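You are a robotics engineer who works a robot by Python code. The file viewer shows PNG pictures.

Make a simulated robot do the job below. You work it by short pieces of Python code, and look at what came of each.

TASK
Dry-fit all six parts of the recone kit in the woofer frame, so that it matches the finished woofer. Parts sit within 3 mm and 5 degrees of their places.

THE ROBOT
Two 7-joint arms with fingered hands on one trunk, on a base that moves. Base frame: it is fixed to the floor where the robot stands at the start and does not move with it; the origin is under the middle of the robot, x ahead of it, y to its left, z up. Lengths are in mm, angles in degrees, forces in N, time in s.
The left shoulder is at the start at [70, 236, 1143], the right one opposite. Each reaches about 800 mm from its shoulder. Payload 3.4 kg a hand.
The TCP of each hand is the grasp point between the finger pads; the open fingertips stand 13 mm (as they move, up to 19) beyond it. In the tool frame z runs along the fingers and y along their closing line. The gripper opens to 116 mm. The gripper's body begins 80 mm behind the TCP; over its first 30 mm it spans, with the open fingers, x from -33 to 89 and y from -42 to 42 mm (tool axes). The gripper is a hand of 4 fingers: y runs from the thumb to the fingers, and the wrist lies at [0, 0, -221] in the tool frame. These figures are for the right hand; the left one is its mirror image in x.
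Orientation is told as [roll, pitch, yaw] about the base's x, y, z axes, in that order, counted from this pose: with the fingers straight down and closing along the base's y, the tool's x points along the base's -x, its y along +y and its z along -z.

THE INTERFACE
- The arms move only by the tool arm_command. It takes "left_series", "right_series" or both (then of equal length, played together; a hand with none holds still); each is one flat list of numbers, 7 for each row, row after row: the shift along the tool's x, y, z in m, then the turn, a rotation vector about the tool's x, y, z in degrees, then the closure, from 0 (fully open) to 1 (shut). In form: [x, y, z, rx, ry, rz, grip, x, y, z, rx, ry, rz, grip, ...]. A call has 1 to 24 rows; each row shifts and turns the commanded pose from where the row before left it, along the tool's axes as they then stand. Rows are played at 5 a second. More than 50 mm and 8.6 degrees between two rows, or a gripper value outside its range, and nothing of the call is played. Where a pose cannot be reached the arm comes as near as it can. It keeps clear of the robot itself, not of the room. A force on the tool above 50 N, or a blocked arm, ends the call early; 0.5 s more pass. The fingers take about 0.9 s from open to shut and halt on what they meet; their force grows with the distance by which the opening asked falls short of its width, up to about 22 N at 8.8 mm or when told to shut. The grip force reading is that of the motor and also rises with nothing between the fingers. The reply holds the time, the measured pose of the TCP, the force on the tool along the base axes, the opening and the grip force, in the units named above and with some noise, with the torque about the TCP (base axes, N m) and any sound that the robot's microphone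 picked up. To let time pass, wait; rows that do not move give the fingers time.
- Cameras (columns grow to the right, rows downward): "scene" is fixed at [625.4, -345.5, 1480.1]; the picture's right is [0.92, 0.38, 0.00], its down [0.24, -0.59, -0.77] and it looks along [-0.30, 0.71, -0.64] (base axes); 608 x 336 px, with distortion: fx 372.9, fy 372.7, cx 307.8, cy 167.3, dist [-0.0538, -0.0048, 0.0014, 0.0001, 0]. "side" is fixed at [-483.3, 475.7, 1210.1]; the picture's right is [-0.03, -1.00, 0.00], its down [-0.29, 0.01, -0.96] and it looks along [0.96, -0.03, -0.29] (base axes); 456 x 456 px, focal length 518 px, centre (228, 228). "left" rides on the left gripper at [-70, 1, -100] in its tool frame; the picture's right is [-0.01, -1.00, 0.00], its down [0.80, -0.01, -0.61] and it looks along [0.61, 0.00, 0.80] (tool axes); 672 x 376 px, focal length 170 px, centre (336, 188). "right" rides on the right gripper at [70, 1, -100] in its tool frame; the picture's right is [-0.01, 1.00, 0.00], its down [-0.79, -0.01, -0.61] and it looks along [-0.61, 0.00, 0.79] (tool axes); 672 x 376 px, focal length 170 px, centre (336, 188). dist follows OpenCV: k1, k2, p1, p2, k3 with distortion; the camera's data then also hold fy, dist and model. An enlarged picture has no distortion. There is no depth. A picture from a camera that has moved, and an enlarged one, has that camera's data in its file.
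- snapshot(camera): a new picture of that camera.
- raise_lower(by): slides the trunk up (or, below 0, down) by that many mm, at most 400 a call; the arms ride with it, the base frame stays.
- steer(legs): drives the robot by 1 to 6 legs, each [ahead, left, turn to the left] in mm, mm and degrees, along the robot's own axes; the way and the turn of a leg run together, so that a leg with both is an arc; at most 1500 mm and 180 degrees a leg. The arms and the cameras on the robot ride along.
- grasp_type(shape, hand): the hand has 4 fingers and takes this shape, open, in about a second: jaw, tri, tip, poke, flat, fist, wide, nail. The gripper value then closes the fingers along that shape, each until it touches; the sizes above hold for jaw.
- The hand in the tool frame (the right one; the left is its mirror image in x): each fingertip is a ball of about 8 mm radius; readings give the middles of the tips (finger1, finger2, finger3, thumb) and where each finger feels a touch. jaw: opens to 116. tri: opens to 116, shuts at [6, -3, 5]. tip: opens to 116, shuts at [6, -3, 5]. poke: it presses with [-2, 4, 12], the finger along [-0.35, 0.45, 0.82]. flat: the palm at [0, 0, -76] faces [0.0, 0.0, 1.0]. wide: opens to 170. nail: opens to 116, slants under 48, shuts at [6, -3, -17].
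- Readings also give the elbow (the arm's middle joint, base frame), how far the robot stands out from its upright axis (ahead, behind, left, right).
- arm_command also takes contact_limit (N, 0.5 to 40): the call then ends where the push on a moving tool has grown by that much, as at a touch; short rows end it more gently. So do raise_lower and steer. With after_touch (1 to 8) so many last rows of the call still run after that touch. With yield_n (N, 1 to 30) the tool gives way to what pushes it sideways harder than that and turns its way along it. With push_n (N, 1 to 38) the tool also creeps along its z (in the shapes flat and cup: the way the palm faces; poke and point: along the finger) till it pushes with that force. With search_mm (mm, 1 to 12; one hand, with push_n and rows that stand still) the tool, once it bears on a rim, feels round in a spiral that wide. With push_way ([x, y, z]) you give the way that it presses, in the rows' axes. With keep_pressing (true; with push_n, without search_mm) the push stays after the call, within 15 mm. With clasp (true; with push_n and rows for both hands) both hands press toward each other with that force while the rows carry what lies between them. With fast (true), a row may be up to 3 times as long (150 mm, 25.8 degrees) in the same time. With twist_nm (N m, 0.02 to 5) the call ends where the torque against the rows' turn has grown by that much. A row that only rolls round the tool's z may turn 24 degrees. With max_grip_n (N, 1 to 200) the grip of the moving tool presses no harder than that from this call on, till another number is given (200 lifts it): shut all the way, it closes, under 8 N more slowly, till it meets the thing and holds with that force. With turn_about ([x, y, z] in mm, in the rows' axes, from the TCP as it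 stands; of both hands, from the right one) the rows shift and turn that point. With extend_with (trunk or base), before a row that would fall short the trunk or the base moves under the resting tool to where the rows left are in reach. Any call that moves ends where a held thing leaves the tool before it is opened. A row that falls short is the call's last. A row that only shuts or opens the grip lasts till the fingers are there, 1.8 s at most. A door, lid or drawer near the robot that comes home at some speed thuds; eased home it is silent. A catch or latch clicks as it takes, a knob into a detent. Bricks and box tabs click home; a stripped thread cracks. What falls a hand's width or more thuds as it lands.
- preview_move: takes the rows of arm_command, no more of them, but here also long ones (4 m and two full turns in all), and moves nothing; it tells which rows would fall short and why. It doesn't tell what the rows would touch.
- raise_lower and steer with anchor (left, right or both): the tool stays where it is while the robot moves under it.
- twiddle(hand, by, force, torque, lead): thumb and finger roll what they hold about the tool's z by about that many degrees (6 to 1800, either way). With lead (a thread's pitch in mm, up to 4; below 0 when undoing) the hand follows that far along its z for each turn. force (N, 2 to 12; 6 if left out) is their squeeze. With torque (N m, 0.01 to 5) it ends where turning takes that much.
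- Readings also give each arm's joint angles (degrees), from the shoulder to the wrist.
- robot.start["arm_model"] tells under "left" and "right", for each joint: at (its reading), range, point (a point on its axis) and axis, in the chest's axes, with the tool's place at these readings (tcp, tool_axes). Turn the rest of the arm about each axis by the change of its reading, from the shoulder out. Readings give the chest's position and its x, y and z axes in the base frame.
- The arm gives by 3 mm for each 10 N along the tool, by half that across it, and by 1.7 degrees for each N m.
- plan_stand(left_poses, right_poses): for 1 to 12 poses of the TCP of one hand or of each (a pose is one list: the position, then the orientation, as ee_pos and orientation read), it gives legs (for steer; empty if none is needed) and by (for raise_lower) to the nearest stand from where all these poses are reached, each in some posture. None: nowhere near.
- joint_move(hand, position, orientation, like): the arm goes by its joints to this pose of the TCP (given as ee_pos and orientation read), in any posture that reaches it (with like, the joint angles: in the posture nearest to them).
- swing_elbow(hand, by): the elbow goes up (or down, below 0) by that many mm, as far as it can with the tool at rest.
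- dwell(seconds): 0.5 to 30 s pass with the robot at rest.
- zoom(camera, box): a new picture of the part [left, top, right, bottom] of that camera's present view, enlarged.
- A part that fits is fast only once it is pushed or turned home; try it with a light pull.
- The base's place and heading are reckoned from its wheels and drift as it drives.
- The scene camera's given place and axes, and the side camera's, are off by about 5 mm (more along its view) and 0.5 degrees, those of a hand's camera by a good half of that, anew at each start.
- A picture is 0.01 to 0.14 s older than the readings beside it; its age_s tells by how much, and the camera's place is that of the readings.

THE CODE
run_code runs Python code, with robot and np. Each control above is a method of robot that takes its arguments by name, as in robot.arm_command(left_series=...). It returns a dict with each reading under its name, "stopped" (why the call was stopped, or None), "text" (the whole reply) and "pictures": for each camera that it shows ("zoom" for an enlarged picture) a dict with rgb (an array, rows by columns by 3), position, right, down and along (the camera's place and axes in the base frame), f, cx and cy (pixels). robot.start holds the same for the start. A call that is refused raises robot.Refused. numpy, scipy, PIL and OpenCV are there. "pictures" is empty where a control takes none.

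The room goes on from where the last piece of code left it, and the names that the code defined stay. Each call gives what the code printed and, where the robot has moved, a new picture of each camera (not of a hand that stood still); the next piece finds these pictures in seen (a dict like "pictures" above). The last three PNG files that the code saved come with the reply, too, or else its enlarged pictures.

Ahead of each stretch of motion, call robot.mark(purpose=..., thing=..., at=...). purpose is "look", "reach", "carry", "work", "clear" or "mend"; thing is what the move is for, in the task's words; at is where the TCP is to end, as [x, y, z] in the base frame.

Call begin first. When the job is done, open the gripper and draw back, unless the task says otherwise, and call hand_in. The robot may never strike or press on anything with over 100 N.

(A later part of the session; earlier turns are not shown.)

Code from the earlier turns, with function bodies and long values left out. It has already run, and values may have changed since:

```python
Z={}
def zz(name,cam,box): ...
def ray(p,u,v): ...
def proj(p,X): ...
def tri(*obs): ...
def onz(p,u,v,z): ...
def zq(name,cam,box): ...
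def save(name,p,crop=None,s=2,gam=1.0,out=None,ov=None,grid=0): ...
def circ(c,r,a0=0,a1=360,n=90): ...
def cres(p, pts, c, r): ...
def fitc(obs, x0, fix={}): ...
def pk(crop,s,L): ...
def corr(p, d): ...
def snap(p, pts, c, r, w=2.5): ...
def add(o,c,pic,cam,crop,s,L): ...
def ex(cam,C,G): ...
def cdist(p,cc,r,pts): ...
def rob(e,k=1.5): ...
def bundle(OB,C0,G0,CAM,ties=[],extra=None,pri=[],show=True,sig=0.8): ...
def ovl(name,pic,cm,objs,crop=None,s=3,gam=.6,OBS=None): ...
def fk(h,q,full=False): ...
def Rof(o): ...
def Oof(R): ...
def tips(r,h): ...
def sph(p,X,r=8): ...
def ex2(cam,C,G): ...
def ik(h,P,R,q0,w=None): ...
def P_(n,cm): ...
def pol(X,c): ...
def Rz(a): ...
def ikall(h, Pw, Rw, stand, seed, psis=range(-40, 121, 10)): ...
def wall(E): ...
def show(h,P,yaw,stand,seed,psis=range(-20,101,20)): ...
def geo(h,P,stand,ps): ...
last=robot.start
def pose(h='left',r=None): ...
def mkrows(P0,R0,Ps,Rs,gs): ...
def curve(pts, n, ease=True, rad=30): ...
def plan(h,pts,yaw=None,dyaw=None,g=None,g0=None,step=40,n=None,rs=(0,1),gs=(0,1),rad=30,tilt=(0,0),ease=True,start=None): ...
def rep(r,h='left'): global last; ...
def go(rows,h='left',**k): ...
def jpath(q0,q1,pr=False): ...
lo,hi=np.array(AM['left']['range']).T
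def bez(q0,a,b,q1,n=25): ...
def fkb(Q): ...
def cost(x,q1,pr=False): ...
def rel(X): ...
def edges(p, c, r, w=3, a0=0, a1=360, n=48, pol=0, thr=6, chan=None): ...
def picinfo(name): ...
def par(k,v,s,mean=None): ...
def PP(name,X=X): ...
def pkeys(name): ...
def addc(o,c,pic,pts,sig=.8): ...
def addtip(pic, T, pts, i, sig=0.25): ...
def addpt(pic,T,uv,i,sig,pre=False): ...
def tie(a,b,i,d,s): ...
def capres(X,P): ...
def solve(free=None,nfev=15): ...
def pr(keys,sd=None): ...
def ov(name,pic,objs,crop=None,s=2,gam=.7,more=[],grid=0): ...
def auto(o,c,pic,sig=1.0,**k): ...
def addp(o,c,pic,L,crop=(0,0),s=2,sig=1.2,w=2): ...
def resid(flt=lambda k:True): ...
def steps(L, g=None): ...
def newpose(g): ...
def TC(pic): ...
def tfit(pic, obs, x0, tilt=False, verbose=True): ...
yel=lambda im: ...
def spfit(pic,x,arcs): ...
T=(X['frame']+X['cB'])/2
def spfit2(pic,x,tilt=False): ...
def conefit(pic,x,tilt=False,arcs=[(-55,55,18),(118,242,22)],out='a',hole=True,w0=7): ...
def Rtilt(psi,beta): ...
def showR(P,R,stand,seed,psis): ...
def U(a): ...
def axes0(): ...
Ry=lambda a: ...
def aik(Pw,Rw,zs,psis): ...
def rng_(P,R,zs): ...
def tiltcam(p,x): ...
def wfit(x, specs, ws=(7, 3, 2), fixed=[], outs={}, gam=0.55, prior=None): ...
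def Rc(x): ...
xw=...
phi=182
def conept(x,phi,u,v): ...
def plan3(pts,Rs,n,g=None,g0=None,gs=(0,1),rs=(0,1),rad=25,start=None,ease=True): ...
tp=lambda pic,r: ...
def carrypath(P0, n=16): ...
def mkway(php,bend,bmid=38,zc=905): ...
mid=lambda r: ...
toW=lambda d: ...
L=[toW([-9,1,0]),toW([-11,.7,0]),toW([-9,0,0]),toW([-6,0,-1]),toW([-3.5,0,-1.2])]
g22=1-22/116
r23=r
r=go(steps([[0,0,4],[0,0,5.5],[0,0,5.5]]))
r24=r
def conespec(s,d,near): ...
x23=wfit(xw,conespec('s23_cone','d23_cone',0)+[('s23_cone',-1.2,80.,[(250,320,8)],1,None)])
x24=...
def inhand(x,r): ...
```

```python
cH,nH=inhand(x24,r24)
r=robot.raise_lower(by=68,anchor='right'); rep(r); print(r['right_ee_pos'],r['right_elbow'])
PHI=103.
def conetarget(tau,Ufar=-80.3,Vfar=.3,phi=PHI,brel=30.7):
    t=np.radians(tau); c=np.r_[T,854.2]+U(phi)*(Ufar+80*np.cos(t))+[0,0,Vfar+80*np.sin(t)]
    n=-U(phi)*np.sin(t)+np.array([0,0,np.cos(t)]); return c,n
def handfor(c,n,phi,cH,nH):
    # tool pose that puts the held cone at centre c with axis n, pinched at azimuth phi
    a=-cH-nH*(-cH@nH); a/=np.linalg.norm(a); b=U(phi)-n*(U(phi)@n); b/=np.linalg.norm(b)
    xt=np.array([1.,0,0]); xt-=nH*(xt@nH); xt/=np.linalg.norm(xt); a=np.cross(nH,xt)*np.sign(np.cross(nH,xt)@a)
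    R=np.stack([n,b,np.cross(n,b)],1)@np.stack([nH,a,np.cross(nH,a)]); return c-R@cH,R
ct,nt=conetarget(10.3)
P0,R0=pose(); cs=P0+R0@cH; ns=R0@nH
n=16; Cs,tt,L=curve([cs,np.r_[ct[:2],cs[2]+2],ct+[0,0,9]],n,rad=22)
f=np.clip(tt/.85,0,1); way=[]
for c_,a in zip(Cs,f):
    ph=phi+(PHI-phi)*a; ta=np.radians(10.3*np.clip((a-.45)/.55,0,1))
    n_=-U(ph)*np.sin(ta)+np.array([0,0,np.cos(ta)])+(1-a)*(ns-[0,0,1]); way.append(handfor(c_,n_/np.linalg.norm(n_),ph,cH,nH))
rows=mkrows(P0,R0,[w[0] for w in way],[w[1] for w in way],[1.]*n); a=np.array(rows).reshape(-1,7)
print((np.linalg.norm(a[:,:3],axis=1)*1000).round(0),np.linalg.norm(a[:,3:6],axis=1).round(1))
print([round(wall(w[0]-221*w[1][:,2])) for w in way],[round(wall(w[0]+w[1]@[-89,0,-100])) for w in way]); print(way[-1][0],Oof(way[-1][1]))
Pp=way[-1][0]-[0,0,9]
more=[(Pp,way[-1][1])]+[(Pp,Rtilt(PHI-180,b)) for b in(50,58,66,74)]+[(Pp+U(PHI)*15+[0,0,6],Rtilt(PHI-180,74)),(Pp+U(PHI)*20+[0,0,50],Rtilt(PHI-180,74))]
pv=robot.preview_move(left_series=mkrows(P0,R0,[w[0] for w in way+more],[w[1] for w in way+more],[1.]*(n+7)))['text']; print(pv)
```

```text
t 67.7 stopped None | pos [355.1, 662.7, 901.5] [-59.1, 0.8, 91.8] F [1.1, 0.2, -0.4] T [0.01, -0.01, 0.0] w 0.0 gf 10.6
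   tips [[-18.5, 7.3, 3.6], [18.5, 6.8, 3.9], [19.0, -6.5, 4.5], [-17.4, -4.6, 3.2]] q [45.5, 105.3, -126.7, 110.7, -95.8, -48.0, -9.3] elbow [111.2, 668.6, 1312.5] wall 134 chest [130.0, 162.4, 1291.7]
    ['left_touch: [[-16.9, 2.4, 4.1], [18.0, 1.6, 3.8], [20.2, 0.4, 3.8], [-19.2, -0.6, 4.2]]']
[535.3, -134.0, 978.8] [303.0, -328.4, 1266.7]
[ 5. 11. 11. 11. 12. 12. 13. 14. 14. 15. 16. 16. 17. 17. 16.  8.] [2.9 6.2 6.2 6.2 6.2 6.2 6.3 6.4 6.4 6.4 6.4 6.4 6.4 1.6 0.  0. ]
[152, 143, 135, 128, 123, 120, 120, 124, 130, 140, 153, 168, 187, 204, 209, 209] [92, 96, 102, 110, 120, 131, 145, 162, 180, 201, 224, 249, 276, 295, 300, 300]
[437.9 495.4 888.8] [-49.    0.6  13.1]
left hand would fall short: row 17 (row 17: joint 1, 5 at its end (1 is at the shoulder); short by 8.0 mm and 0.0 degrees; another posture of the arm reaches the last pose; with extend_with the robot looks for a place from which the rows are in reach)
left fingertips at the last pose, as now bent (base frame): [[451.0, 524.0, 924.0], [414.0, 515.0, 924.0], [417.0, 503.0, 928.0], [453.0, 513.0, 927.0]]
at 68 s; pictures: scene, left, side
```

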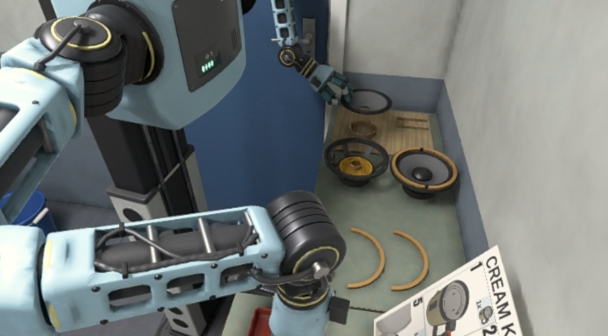

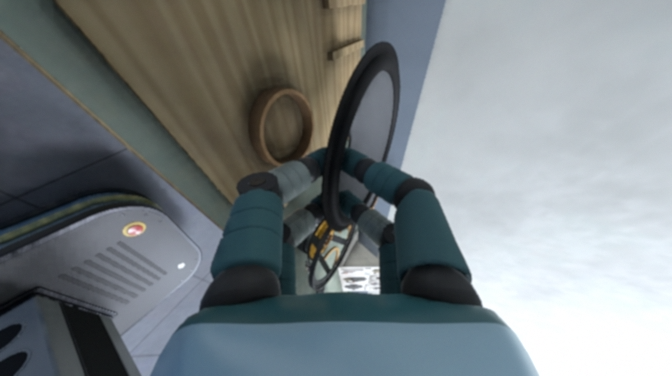

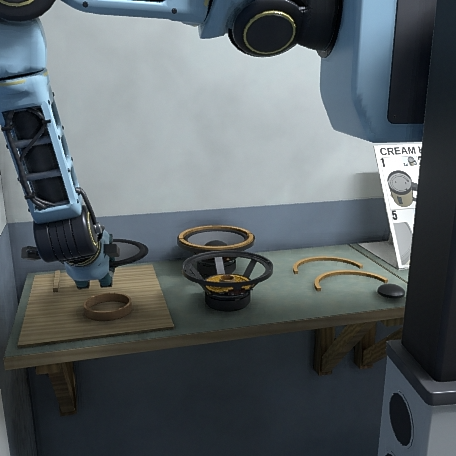

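```python
def branches(Q):
    out=[]
    for sb in(0,1):
        for wb in(0,1):
            q=Q.copy()
            if sb: q[:,0]=(q[:,0]+360)%360-180; q[:,1]=180-q[:,1]; q[:,2]=(q[:,2]+360)%360-180
            if wb: q[:,4]=(q[:,4]+360)%360-180; q[:,5]*=-1; q[:,6]=(q[:,6]+360)%360-180
            out.append(q)
    return out
def table(P,R,zs,psis=np.arange(-40,161,20)):
    Q,m,E,d=aik(P,R,zs,psis); Bq=branches(Q); print(np.round(P),'d',round(d))
    for i,ps in enumerate(psis):
        print('  ',ps,'E',E[i].round(0).astype(int).tolist(),'sh',[b[i,:3].round(0).astype(int).tolist() for b in(Bq[0],Bq[2]) if np.minimum(b[i,:3]-lo[:3],hi[:3]-b[i,:3]).min()>-8],'wrist(flipped)',Bq[1][i,4:].round(0).astype(int).tolist())
table(P0,R0,1291.7)
for k in(4,8,12): table(*way[k],1291.7)
table(*more[0],1291.7); table(*more[3],1291.7)
```

```text
[355. 663. 902.] d 377
   -40 E [11, 402, 1075] sh [[-41, -2, 54]] wrist(flipped) [89, -56, 104]
   -20 E [-30, 449, 1120] sh [[-54, 9, 45]] wrist(flipped) [103, -41, 102]
   0 E [-46, 503, 1170] sh [[-66, 22, 38]] wrist(flipped) [125, -26, 91]
   20 E [-36, 559, 1221] sh [[103, 144, -147]] wrist(flipped) [171, -18, 55]
   40 E [-1, 609, 1266] sh [[90, 129, -149]] wrist(flipped) [-136, -23, 12]
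   60 E [56, 649, 1300] sh [[73, 115, -144]] wrist(flipped) [-108, -36, -5]
   80 E [126, 672, 1317] sh [[32, 103, -116]] wrist(flipped) [-93, -52, -9]
   100 E [202, 676, 1317] sh [[138, 75, 126], [-42, 105, -54]] wrist(flipped) [-81, -67, -8]
   120 E [275, 660, 1300] sh [[106, 62, 146]] wrist(flipped) [-69, -82, -4]
   140 E [335, 628, 1266] sh [[90, 47, 149]] wrist(flipped) [-57, -96, 3]
   160 E [376, 581, 1221] sh [[78, 33, 146]] wrist(flipped) [-42, -108, 13]
[373. 616. 902.] d 408
   -40 E [25, 459, 1071] sh [[-38, 10, 51]] wrist(flipped) [94, -76, 92]
   -20 E [-7, 504, 1116] sh [[-50, 21, 43]] wrist(flipped) [109, -61, 89]
   0 E [-16, 552, 1168] sh [[-62, 33, 36], [118, 147, -144]] wrist(flipped) [128, -48, 80]
   20 E [0, 599, 1220] sh [[-74, 47, 33], [106, 133, -147]] wrist(flipped) [153, -39, 64]
   40 E [39, 638, 1265] sh [[91, 119, -147]] wrist(flipped) [-174, -36, 40]
   60 E [96, 665, 1299] sh [[65, 107, -134]] wrist(flipped) [-143, -42, 18]
   80 E [164, 676, 1317] sh [[176, 79, 102], [-4, 101, -78]] wrist(flipped) [-121, -53, 4]
   100 E [236, 671, 1317] sh [[123, 69, 141], [-57, 111, -39]] wrist(flipped) [-104, -66, -2]
   120 E [301, 649, 1299] sh [[103, 56, 148]] wrist(flipped) [-90, -81, -4]
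   140 E [353, 614, 1265] sh [[89, 42, 146]] wrist(flipped) [-76, -96, -2]
   160 E [386, 569, 1220] sh [[77, 29, 141]] wrist(flipped) [-62, -109, 3]
[399. 571. 907.] d 418
   -40 E [55, 516, 1074] sh [[-33, 23, 41]] wrist(flipped) [92, -87, 89]
   -20 E [34, 563, 1122] sh [[-44, 35, 34], [136, 145, -146]] wrist(flipped) [107, -72, 86]
   0 E [37, 607, 1175] sh [[-55, 49, 30], [125, 131, -150]] wrist(flipped) [123, -59, 80]
   20 E [62, 644, 1229] sh [[-69, 63, 30], [111, 117, -150]] wrist(flipped) [145, -49, 67]
   40 E [107, 668, 1276] sh [[84, 104, -137]] wrist(flipped) [171, -43, 48]
   60 E [167, 677, 1312] sh [[2, 100, -68]] wrist(flipped) [-160, -45, 28]
   80 E [233, 670, 1330] sh [[133, 69, 147], [-47, 111, -33]] wrist(flipped) [-135, -53, 12]
   100 E [299, 647, 1330] sh [[115, 56, 151], [-65, 124, -29]] wrist(flipped) [-116, -65, 2]
   120 E [357, 612, 1312] sh [[103, 42, 148]] wrist(flipped) [-101, -78, -3]
   140 E [398, 568, 1276] sh [[92, 29, 142]] wrist(flipped) [-87, -93, -4]
   160 E [419, 522, 1229] sh [[80, 17, 134]] wrist(flipped) [-73, -107, -1]
[433. 516. 913.] d 420
   -40 E [110, 564, 1080] sh [[-21, 35, 24]] wrist(flipped) [89, -93, 88]
   -20 E [103, 611, 1130] sh [[-29, 50, 17]] wrist(flipped) [103, -79, 86]
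   0 E [117, 649, 1186] sh [[-36, 65, 10]] wrist(flipped) [118, -66, 81]
   20 E [150, 672, 1243] sh [[-43, 81, 5]] wrist(flipped) [137, -54, 70]
   40 E [198, 677, 1293] sh [[-45, 97, -5]] wrist(flipped) [162, -47, 54]
   60 E [255, 665, 1329] sh [[-53, 112, -10]] wrist(flipped) [-171, -46, 35]
   80 E [314, 635, 1349] sh [[-60, 128, -16]] wrist(flipped) [-145, -51, 17]
   100 E [369, 593, 1349] sh [[-67, 143, -23]] wrist(flipped) [-124, -62, 5]
   120 E [413, 543, 1329] sh [[105, 23, 149]] wrist(flipped) [-108, -75, -2]
   140 E [440, 491, 1293] sh [[95, 10, 139]] wrist(flipped) [-94, -89, -5]
   160 E [447, 444, 1243] sh [[83, -1, 128]] wrist(flipped) [-79, -103, -4]
[438. 495. 880.] d 432
   -40 E [118, 558, 1073] sh [[-19, 34, 18]] wrist(flipped) [86, -89, 85]
   -20 E [116, 607, 1119] sh [[-24, 49, 8]] wrist(flipped) [100, -75, 84]
   0 E [134, 646, 1171] sh [[-25, 64, -4]] wrist(flipped) [117, -62, 79]
   20 E [170, 669, 1223] sh [[-10, 79, -31], [170, 101, 149]] wrist(flipped) [136, -51, 69]
   40 E [219, 674, 1268] sh [[89, 81, -142]] wrist(flipped) [162, -44, 53]
   60 E [275, 660, 1302] sh [[-71, 114, 6]] wrist(flipped) [-169, -43, 32]
   80 E [332, 630, 1320] sh [[-71, 129, -7]] wrist(flipped) [-142, -49, 14]
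   100 E [383, 586, 1320] sh [] wrist(flipped) [-121, -59, 3]
   120 E [421, 534, 1302] sh [[98, 21, 154]] wrist(flipped) [-104, -72, -3]
   140 E [442, 480, 1268] sh [[90, 8, 143]] wrist(flipped) [-90, -86, -5]
   160 E [444, 431, 1223] sh [[79, -3, 131]] wrist(flipped) [-75, -100, -3]
[438. 495. 880.] d 366
   -40 E [113, 568, 1083] sh [[-21, 37, 12]] wrist(flipped) [62, -88, 104]
   -20 E [121, 623, 1138] sh [[-25, 55, 4]] wrist(flipped) [73, -73, 110]
   0 E [148, 660, 1201] sh [[-25, 72, -6]] wrist(flipped) [84, -58, 113]
   20 E [191, 676, 1263] sh [[49, 87, -89]] wrist(flipped) [97, -42, 113]
   40 E [245, 668, 1319] sh [[-55, 108, 6]] wrist(flipped) [115, -27, 105]
   60 E [304, 638, 1360] sh [[-54, 125, -5]] wrist(flipped) [158, -15, 72]
   80 E [361, 589, 1381] sh [[-58, 143, -12]] wrist(flipped) [-136, -19, 17]
   100 E [408, 527, 1381] sh [] wrist(flipped) [-107, -33, -2]
   120 E [440, 459, 1360] sh [[110, 4, 153]] wrist(flipped) [-92, -48, -6]
   140 E [453, 394, 1319] sh [[100, -10, 142]] wrist(flipped) [-80, -64, -4]
   160 E [445, 340, 1263] sh [[88, -23, 129]] wrist(flipped) [-69, -79, 0]
at 68 s; pictures: none, as the robot has not moved
```

```python
DZ=26
Cs,tt,L=curve([cs,(cs+np.r_[ct[:2],cs[2]])/2+[8,0,3],ct+[0,0,DZ+7]],15,rad=60); n=15
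f=np.clip(tt/.95,0,1); way=[]
for c_,a in zip(Cs,f):
    ph=phi+(PHI-phi)*a; ta=np.radians(10.3*np.clip((a-.55)/.45,0,1))
    n_=-U(ph)*np.sin(ta)+np.array([0,0,np.cos(ta)])+(1-a)*(ns-[0,0,1]); way.append(handfor(c_,n_/np.linalg.norm(n_),ph,cH,nH))
rows=mkrows(P0,R0,[w[0] for w in way],[w[1] for w in way],[1.]*n); a=np.array(rows).reshape(-1,7)
print((np.linalg.norm(a[:,:3],axis=1)*1000).round(0),np.linalg.norm(a[:,3:6],axis=1).round(1),Cs[:,2].round(0))
print([round(wall(w[0]-221*w[1][:,2])) for w in way])
Pp=way[-1][0]-[0,0,7]
more=[(Pp-[0,0,2],way[-1][1])]+[(Pp,Rtilt(PHI-180,b)) for b in(48,56,64,72)]+[(Pp+U(PHI)*15+[0,0,6],Rtilt(PHI-180,72)),(Pp+U(PHI)*20+[0,0,25],Rtilt(PHI-180,72))]
pv=robot.preview_move(left_series=mkrows(P0,R0,[w[0] for w in way+more],[w[1] for w in way+more],[1.]*(n+7)))['text']; print(pv)
if pv.startswith('every'):
    robot.mark(purpose='carry',thing='cone',at=[float(v) for v in Pp-[0,0,DZ]])
    r=go(rows); r25=r
    zq('d25_cone','side',[165,205,285,320]); zq('s25_cone','scene',[320,122,396,190]); zq('l25_cone','left',[230,20,450,260]); newpose('l25')
    ov('a','d25_cone',[]); ov('b','s25_cone',[]); ov('c','l25_cone',[])
```

```text
[ 5. 11. 11. 11. 12. 12. 13. 13. 14. 14. 15. 15. 16. 17.  8.] [2.8 5.9 5.9 5.9 5.9 5.9 5.9 5.9 6.2 6.2 6.2 6.2 6.2 4.9 0. ] [901. 902. 902. 903. 903. 903. 903. 903. 903. 903. 903. 903. 902. 902. 902.]
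[152, 144, 137, 131, 126, 123, 122, 123, 129, 138, 150, 164, 182, 201, 209]
every row is in reach
left fingertips at the last pose, as now bent (base frame): [[451.0, 524.0, 925.0], [414.0, 515.0, 925.0], [417.0, 503.0, 929.0], [453.0, 512.0, 928.0]]
t 71.4 stopped None | pos [436.6, 495.3, 913.1] [-49.1, 0.7, 13.1] F [0.4, -0.2, 0.2] T [0.01, 0.0, 0.01] w 0.0 gf 9.5
   tips [[-18.5, 7.3, 3.6], [18.5, 6.8, 3.9], [19.0, -6.5, 4.5], [-17.3, -5.8, 3.8]] q [-56.8, 121.1, -10.1, 101.9, -158.5, -44.3, 26.4] elbow [287.1, 651.8, 1342.0] wall 190 chest [130.8, 163.2, 1292.8]
    ['left_touch: [[-16.6, 1.6, 4.4], [18.0, 1.1, 3.6], [19.7, -0.4, 3.5], [-19.0, 0.3, 3.8]]', "left joints allow a turn about the tool's z of: [200.0, -160.0]"]
at 71 s; pictures: scene, left, side, a.png, b.png, c.png
```

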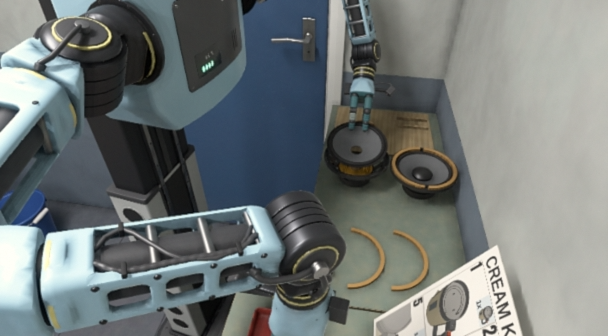

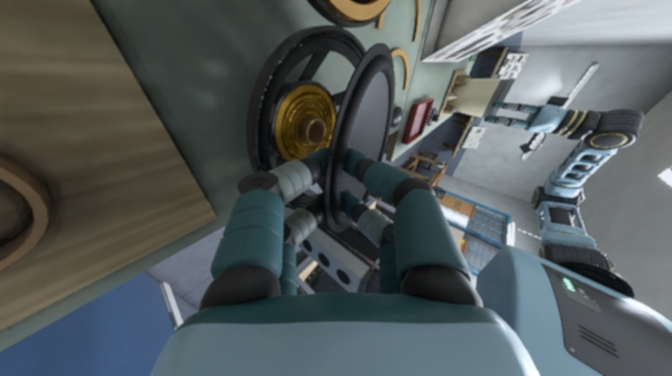

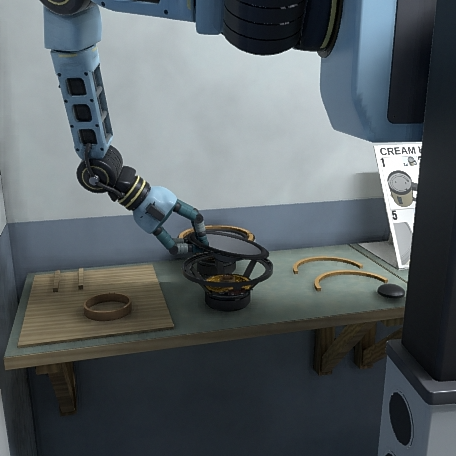

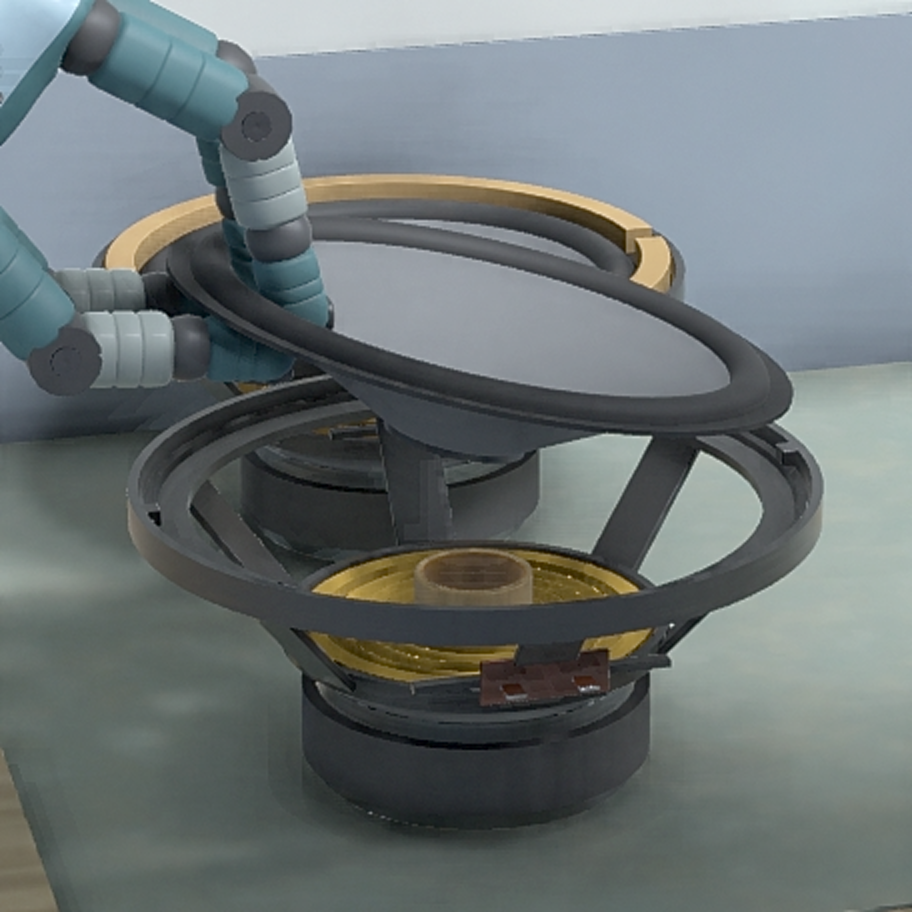

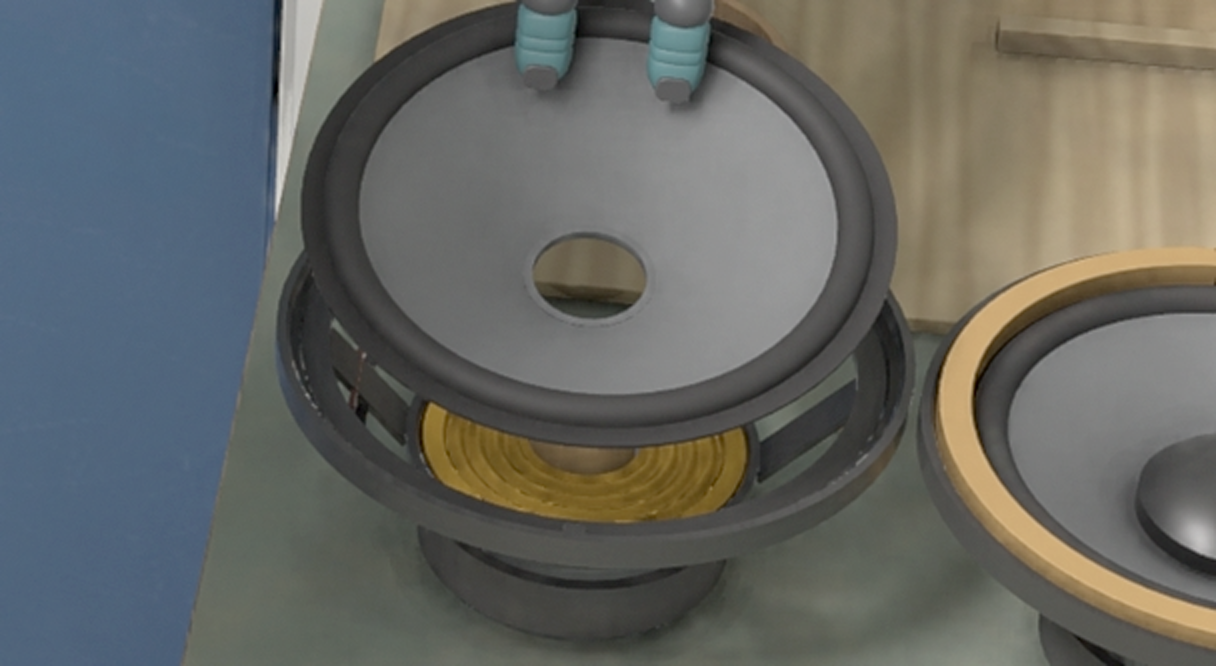

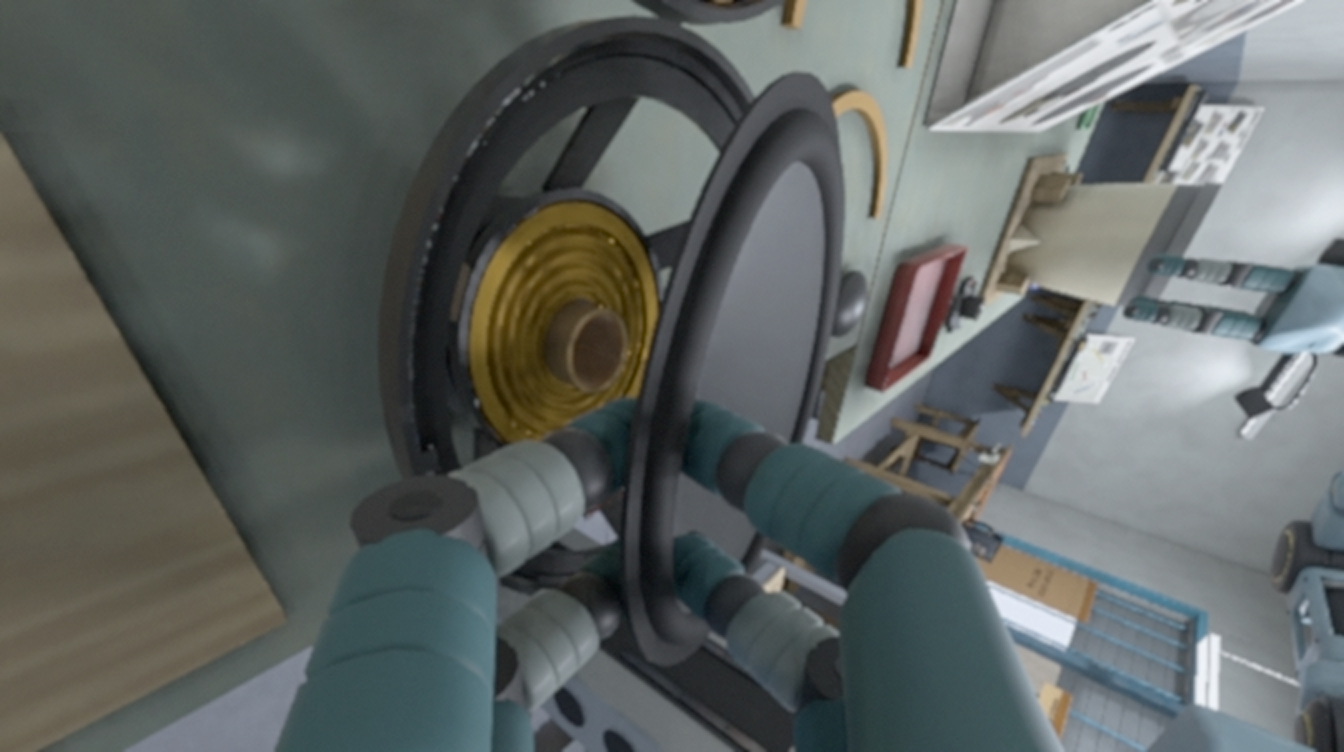

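```python
import inspect
print(ct, nt, cH, nH, PHI, DZ)
from PIL import Image
Image.fromarray(Z['s25_cone']['rgb']).save('a.png')
Image.fromarray(Z['d25_cone']['rgb']).save('b.png')
Image.fromarray(Z['l25_cone']['rgb']).save('c.png')
```

```text
[453.3 438.6 868.8] [ 0.  -0.2  1. ] [ -2.2 -30.4  51.6] [ 0.  -0.9 -0.5] 103.0 26
at 71 s; pictures: a.png, b.png, c.png
```

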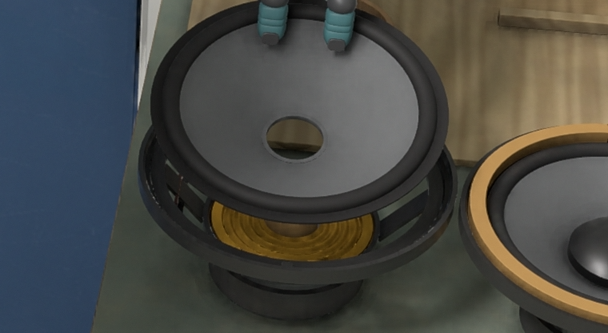

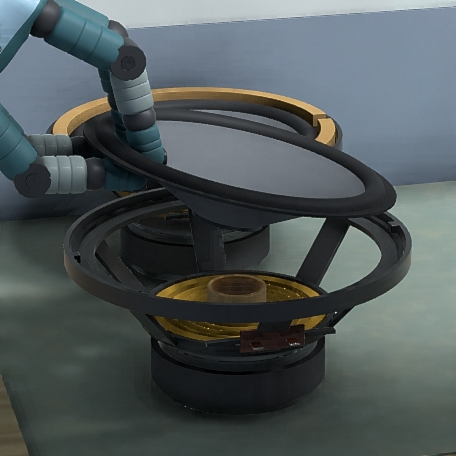

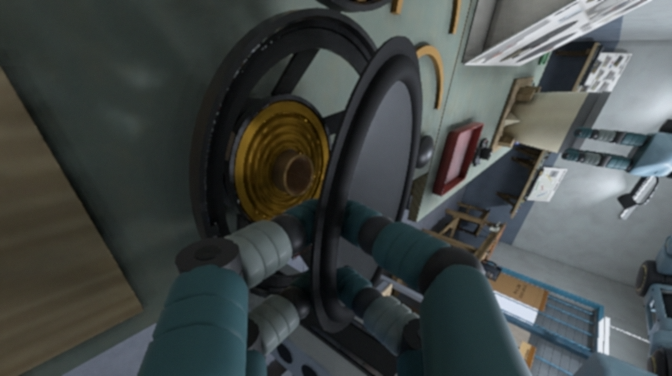

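```python
np.set_printoptions(precision=2,suppress=True)
P,R=pose(); print(P,R@cH+P,R@nH, ct, nt, T)
c0=R@cH+P; n0=R@nH
rv=np.cross([0,0,1],n0); rv=rv/np.linalg.norm(rv)*np.degrees(np.arccos(n0[2]))
x0=np.r_[c0,rv[:2]]; print(x0)
def drawcone(nm,pic,x,s=2,gam=.55,extra=[],crop=None):
    q=tiltcam(PP(pic),x)
    o=[(proj(q,circ(x[:3]+[0,0,dz],r,n=120))-.5,(0,255,0)) for dz,r in [(0,80),(0,63.7),(-27.2,15.7)]]
    save(nm,Z[pic],crop,s,gam,ov=o+extra)
drawcone('a','s25_cone',x0); drawcone('b','d25_cone',x0); drawcone('c','l25_cone',x0)
```

```text
[436.6 495.3 913.1] [452.   438.42 902.24] [ 0.04 -0.17  0.98] [453.31 438.58 868.8 ] [ 0.04 -0.17  0.98] [452.95 440.12]
[452.   438.42 902.24   9.92   2.39]
at 71 s; pictures: a.png, b.png, c.png
```

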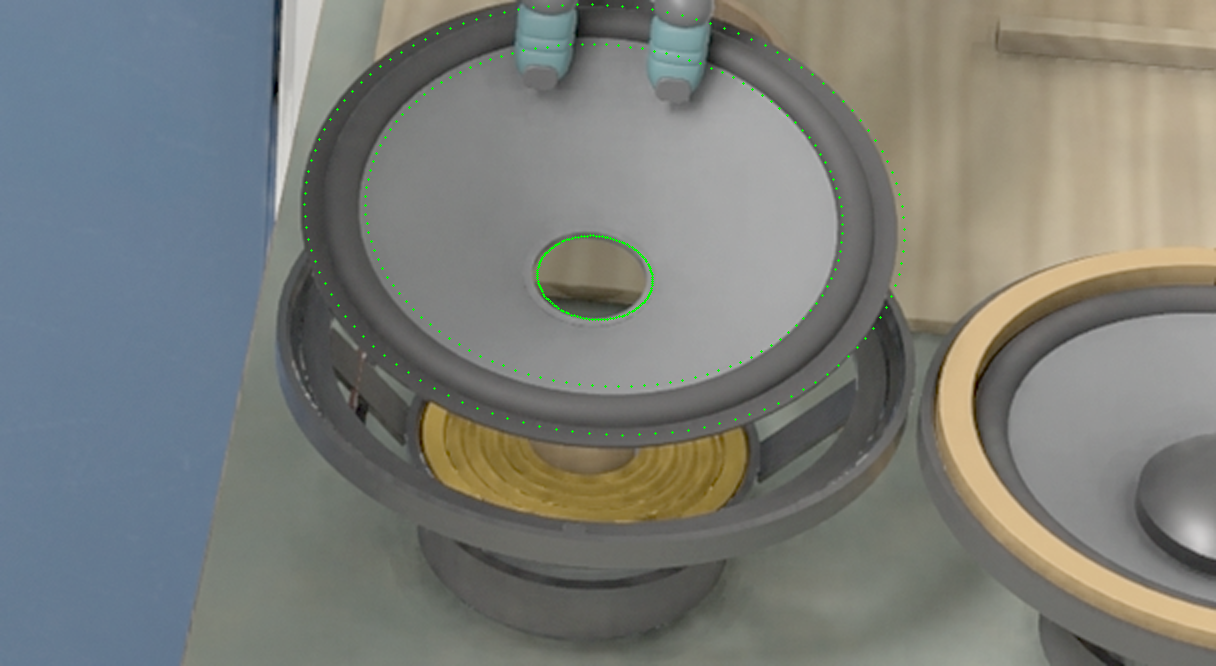

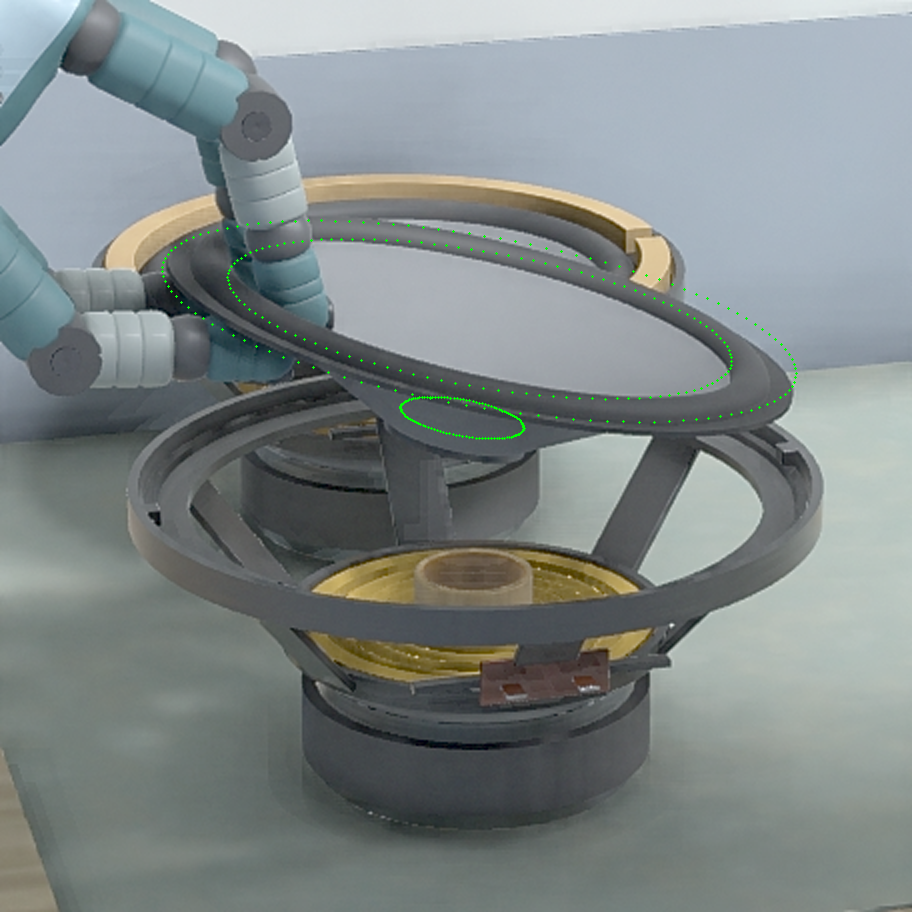

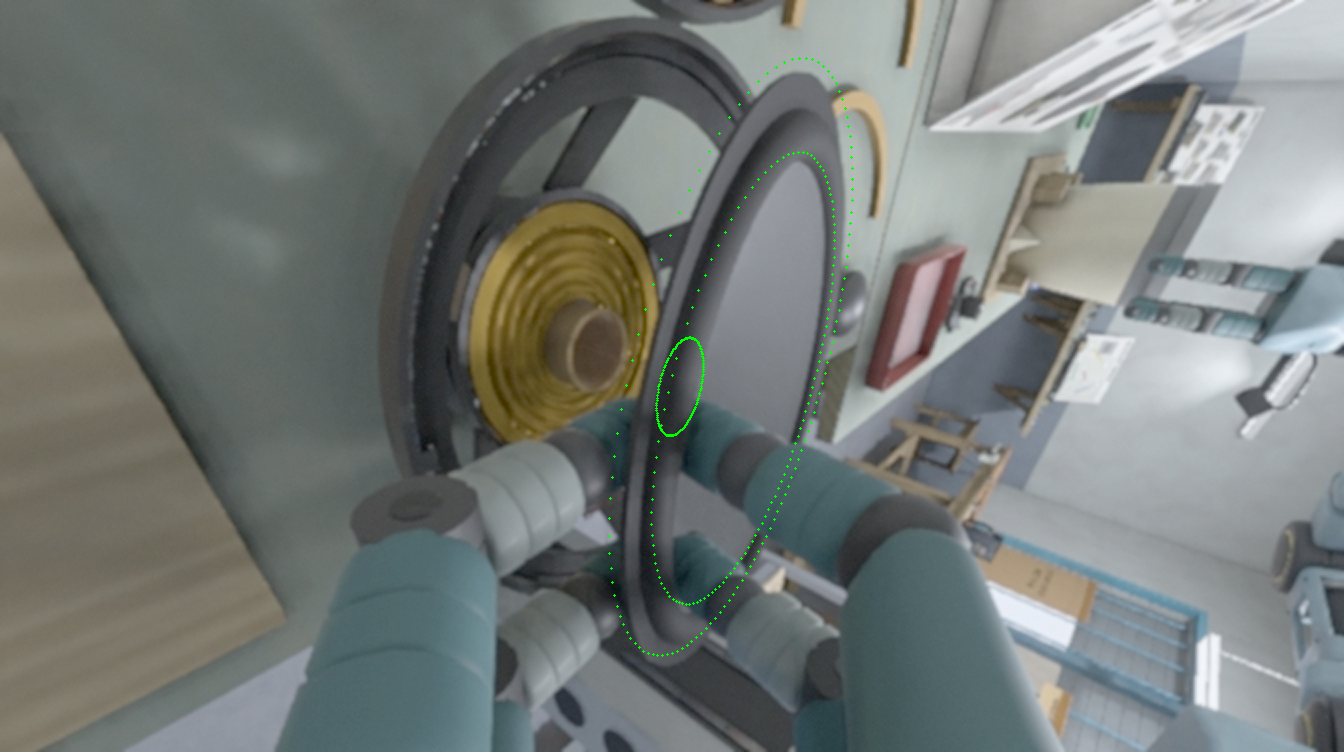

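```python
x1=x0+[-0.8,0.5,-2.5,2.0,0.2]
specs=[('s25_cone',0.3,63.7,[(-215,60,40)],-1,None),
       ('s25_cone',0,80.,[(-10,50,10),(140,190,10)],1,None),
       ('s25_cone',-27.2,15.7,[(0,360,24)],0,None),
       ('d25_cone',0,80.,[(-130,-60,10)],1,None),
       ('d25_cone',0.3,63.7,[(-100,40,20)],-1,None)]
x25=wfit(x1,specs,ws=(4,3,2),outs={'a':'s25_cone','b':'d25_cone'})
drawcone('c','l25_cone',x25)
cH2,nH2=inhand(x25,last); print(cH2,nH2,cH,nH, np.degrees(np.arctan2(-nH2[2],-nH2[1])))
```

```text
pose [450.39, 438.85, 900.95, 12.6, 3.18] [('s25_cone', 63.7, 40, 0.3), ('s25_cone', 80.0, 18, 0.3), ('s25_cone', 15.7, 24, 0.2), ('d25_cone', 80.0, 8, 0.9), ('d25_cone', 63.7, 20, 0.3)]
[ -0.78 -28.87  51.87] [ 0.01 -0.88 -0.47] [ -2.24 -30.37  51.6 ] [ 0.01 -0.86 -0.51] 27.906296925306783
at 71 s; pictures: a.png, b.png, c.png
```

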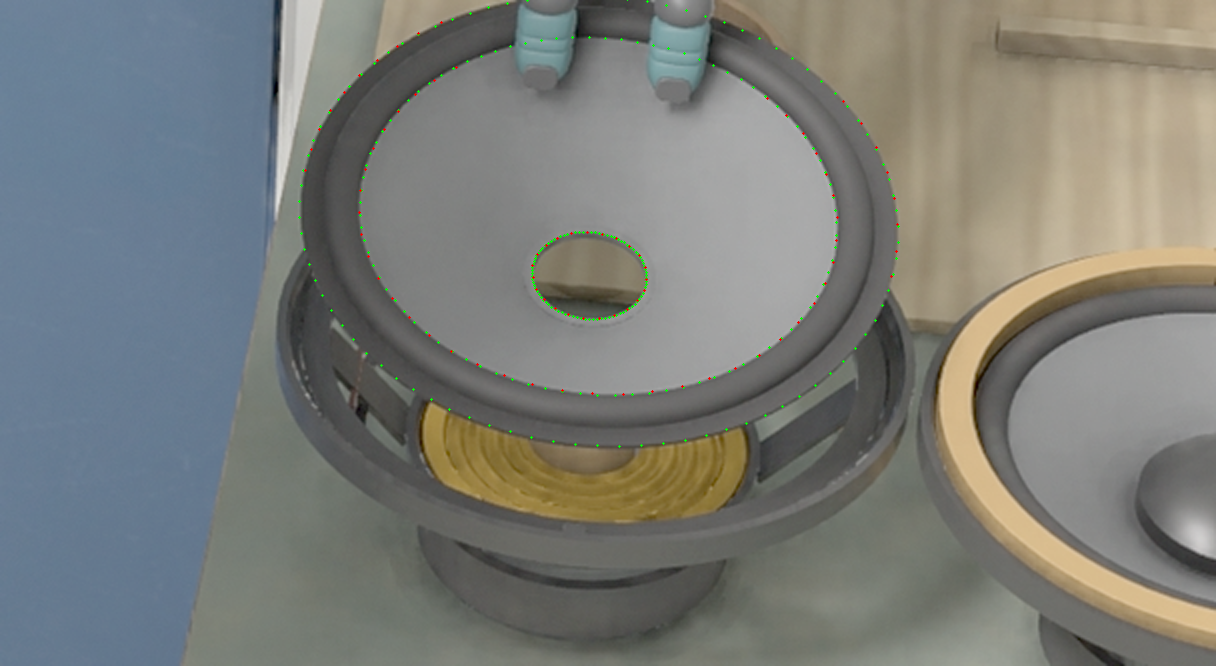

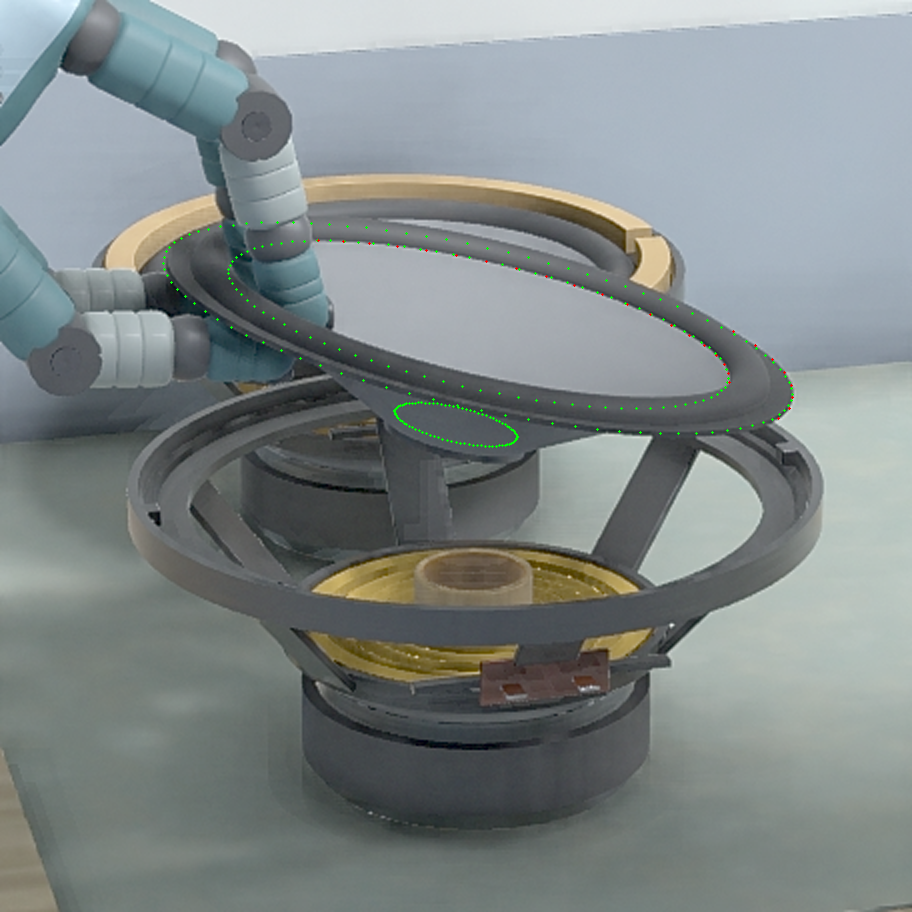

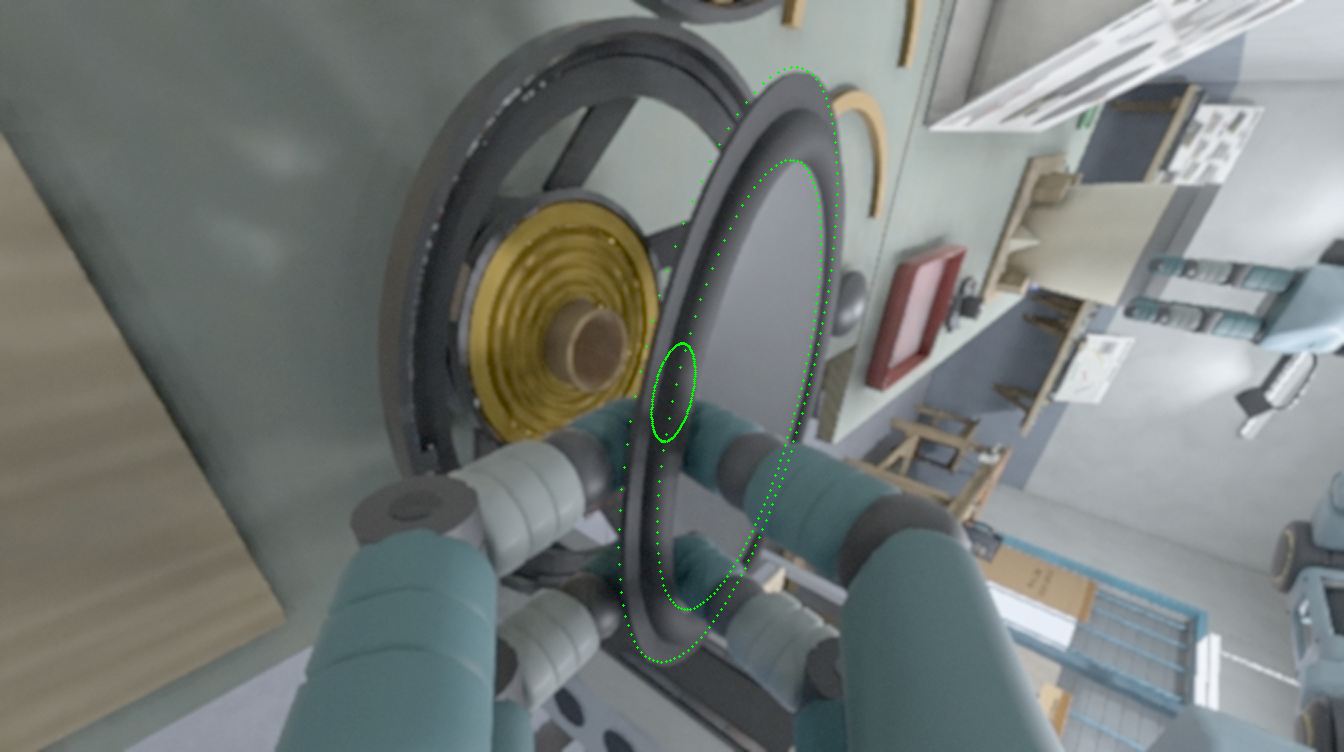

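```python
P,R=pose()
robot.mark(purpose='carry',thing='cone',at=[float(v) for v in (P+[2.5,0,-33])])
r26=rep(robot.raise_lower(by=-25))
zq('s26_cone','scene',[320,130,396,198]); zq('d26_cone','side',[165,215,285,330]); zq('l26_cone','left',[0,0,672,376]); newpose('l26')
def cspecs(s,d):
    return [(s,0.3,63.7,[(-215,60,40)],-1,None),
       (s,-27.2,15.7,[(0,360,24)],0,None),
       (d,0.3,63.7,[(-100,40,20)],-1,None)]
x26=wfit(x25+[0,0,-25,0,0],cspecs('s26_cone','d26_cone'),ws=(5,3,2),outs={'a':'s26_cone','b':'d26_cone'})
drawcone('c','l26_cone',x26)
def crep(x):
    n=Rc(x)[:,2]; c=x[:3]-np.r_[T,854.2]; u=U(PHI)-n*(U(PHI)@n); u/=np.linalg.norm(u)
    f=lambda p:np.round([p@U(PHI),p@U(PHI-90),p[2]],1).tolist()
    print('U,L,V centre',f(c),'far',f(c-80*u),'near',f(c+80*u),'neck',f(c-30.5*n),'tilt',round(np.degrees(np.arcsin(-n@U(PHI))),1),'side tilt',round(np.degrees(np.arcsin(-n@U(PHI-90))),1))
crep(x25);crep(x26)
```

```text
t 72.3 stopped None | pos [437.7, 495.6, 888.7] [-49.2, 0.7, 13.1] F [-0.3, 0.1, 0.6] T [-0.02, 0.01, -0.01] w 0.0 gf 9.7
   tips [[-18.5, 7.3, 3.6], [18.5, 6.8, 3.9], [19.0, -6.5, 4.5], [-18.5, -5.7, 3.8]] q [-58.3, 120.8, -8.9, 101.1, -158.6, -44.3, 26.4] elbow [287.8, 649.7, 1316.1] wall 192 chest [132.2, 163.0, 1271.7]
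    ['left_touch: [[-17.0, 2.4, 3.3], [17.5, 0.4, 4.1], [19.5, -0.7, 3.3], [-20.4, -0.2, 4.0]]']
pose [451.53, 439.45, 875.75, 12.38, 3.51] [('s26_cone', 63.7, 40, 0.3), ('s26_cone', 15.7, 24, 0.3), ('d26_cone', 63.7, 20, 0.3)]
U,L,V centre [-0.7, -2.8, 46.7] far [-78.6, -2.9, 28.8] near [77.3, -2.7, 64.7] neck [6.2, -2.9, 17.0] tilt 13.0 side tilt -0.3
U,L,V centre [-0.3, -1.5, 21.5] far [-78.3, -1.7, 3.8] near [77.7, -1.3, 39.3] neck [6.4, -1.9, -8.2] tilt 12.9 side tilt -0.6
at 72 s; pictures: scene, right, left, side, a.png, b.png, c.png
```

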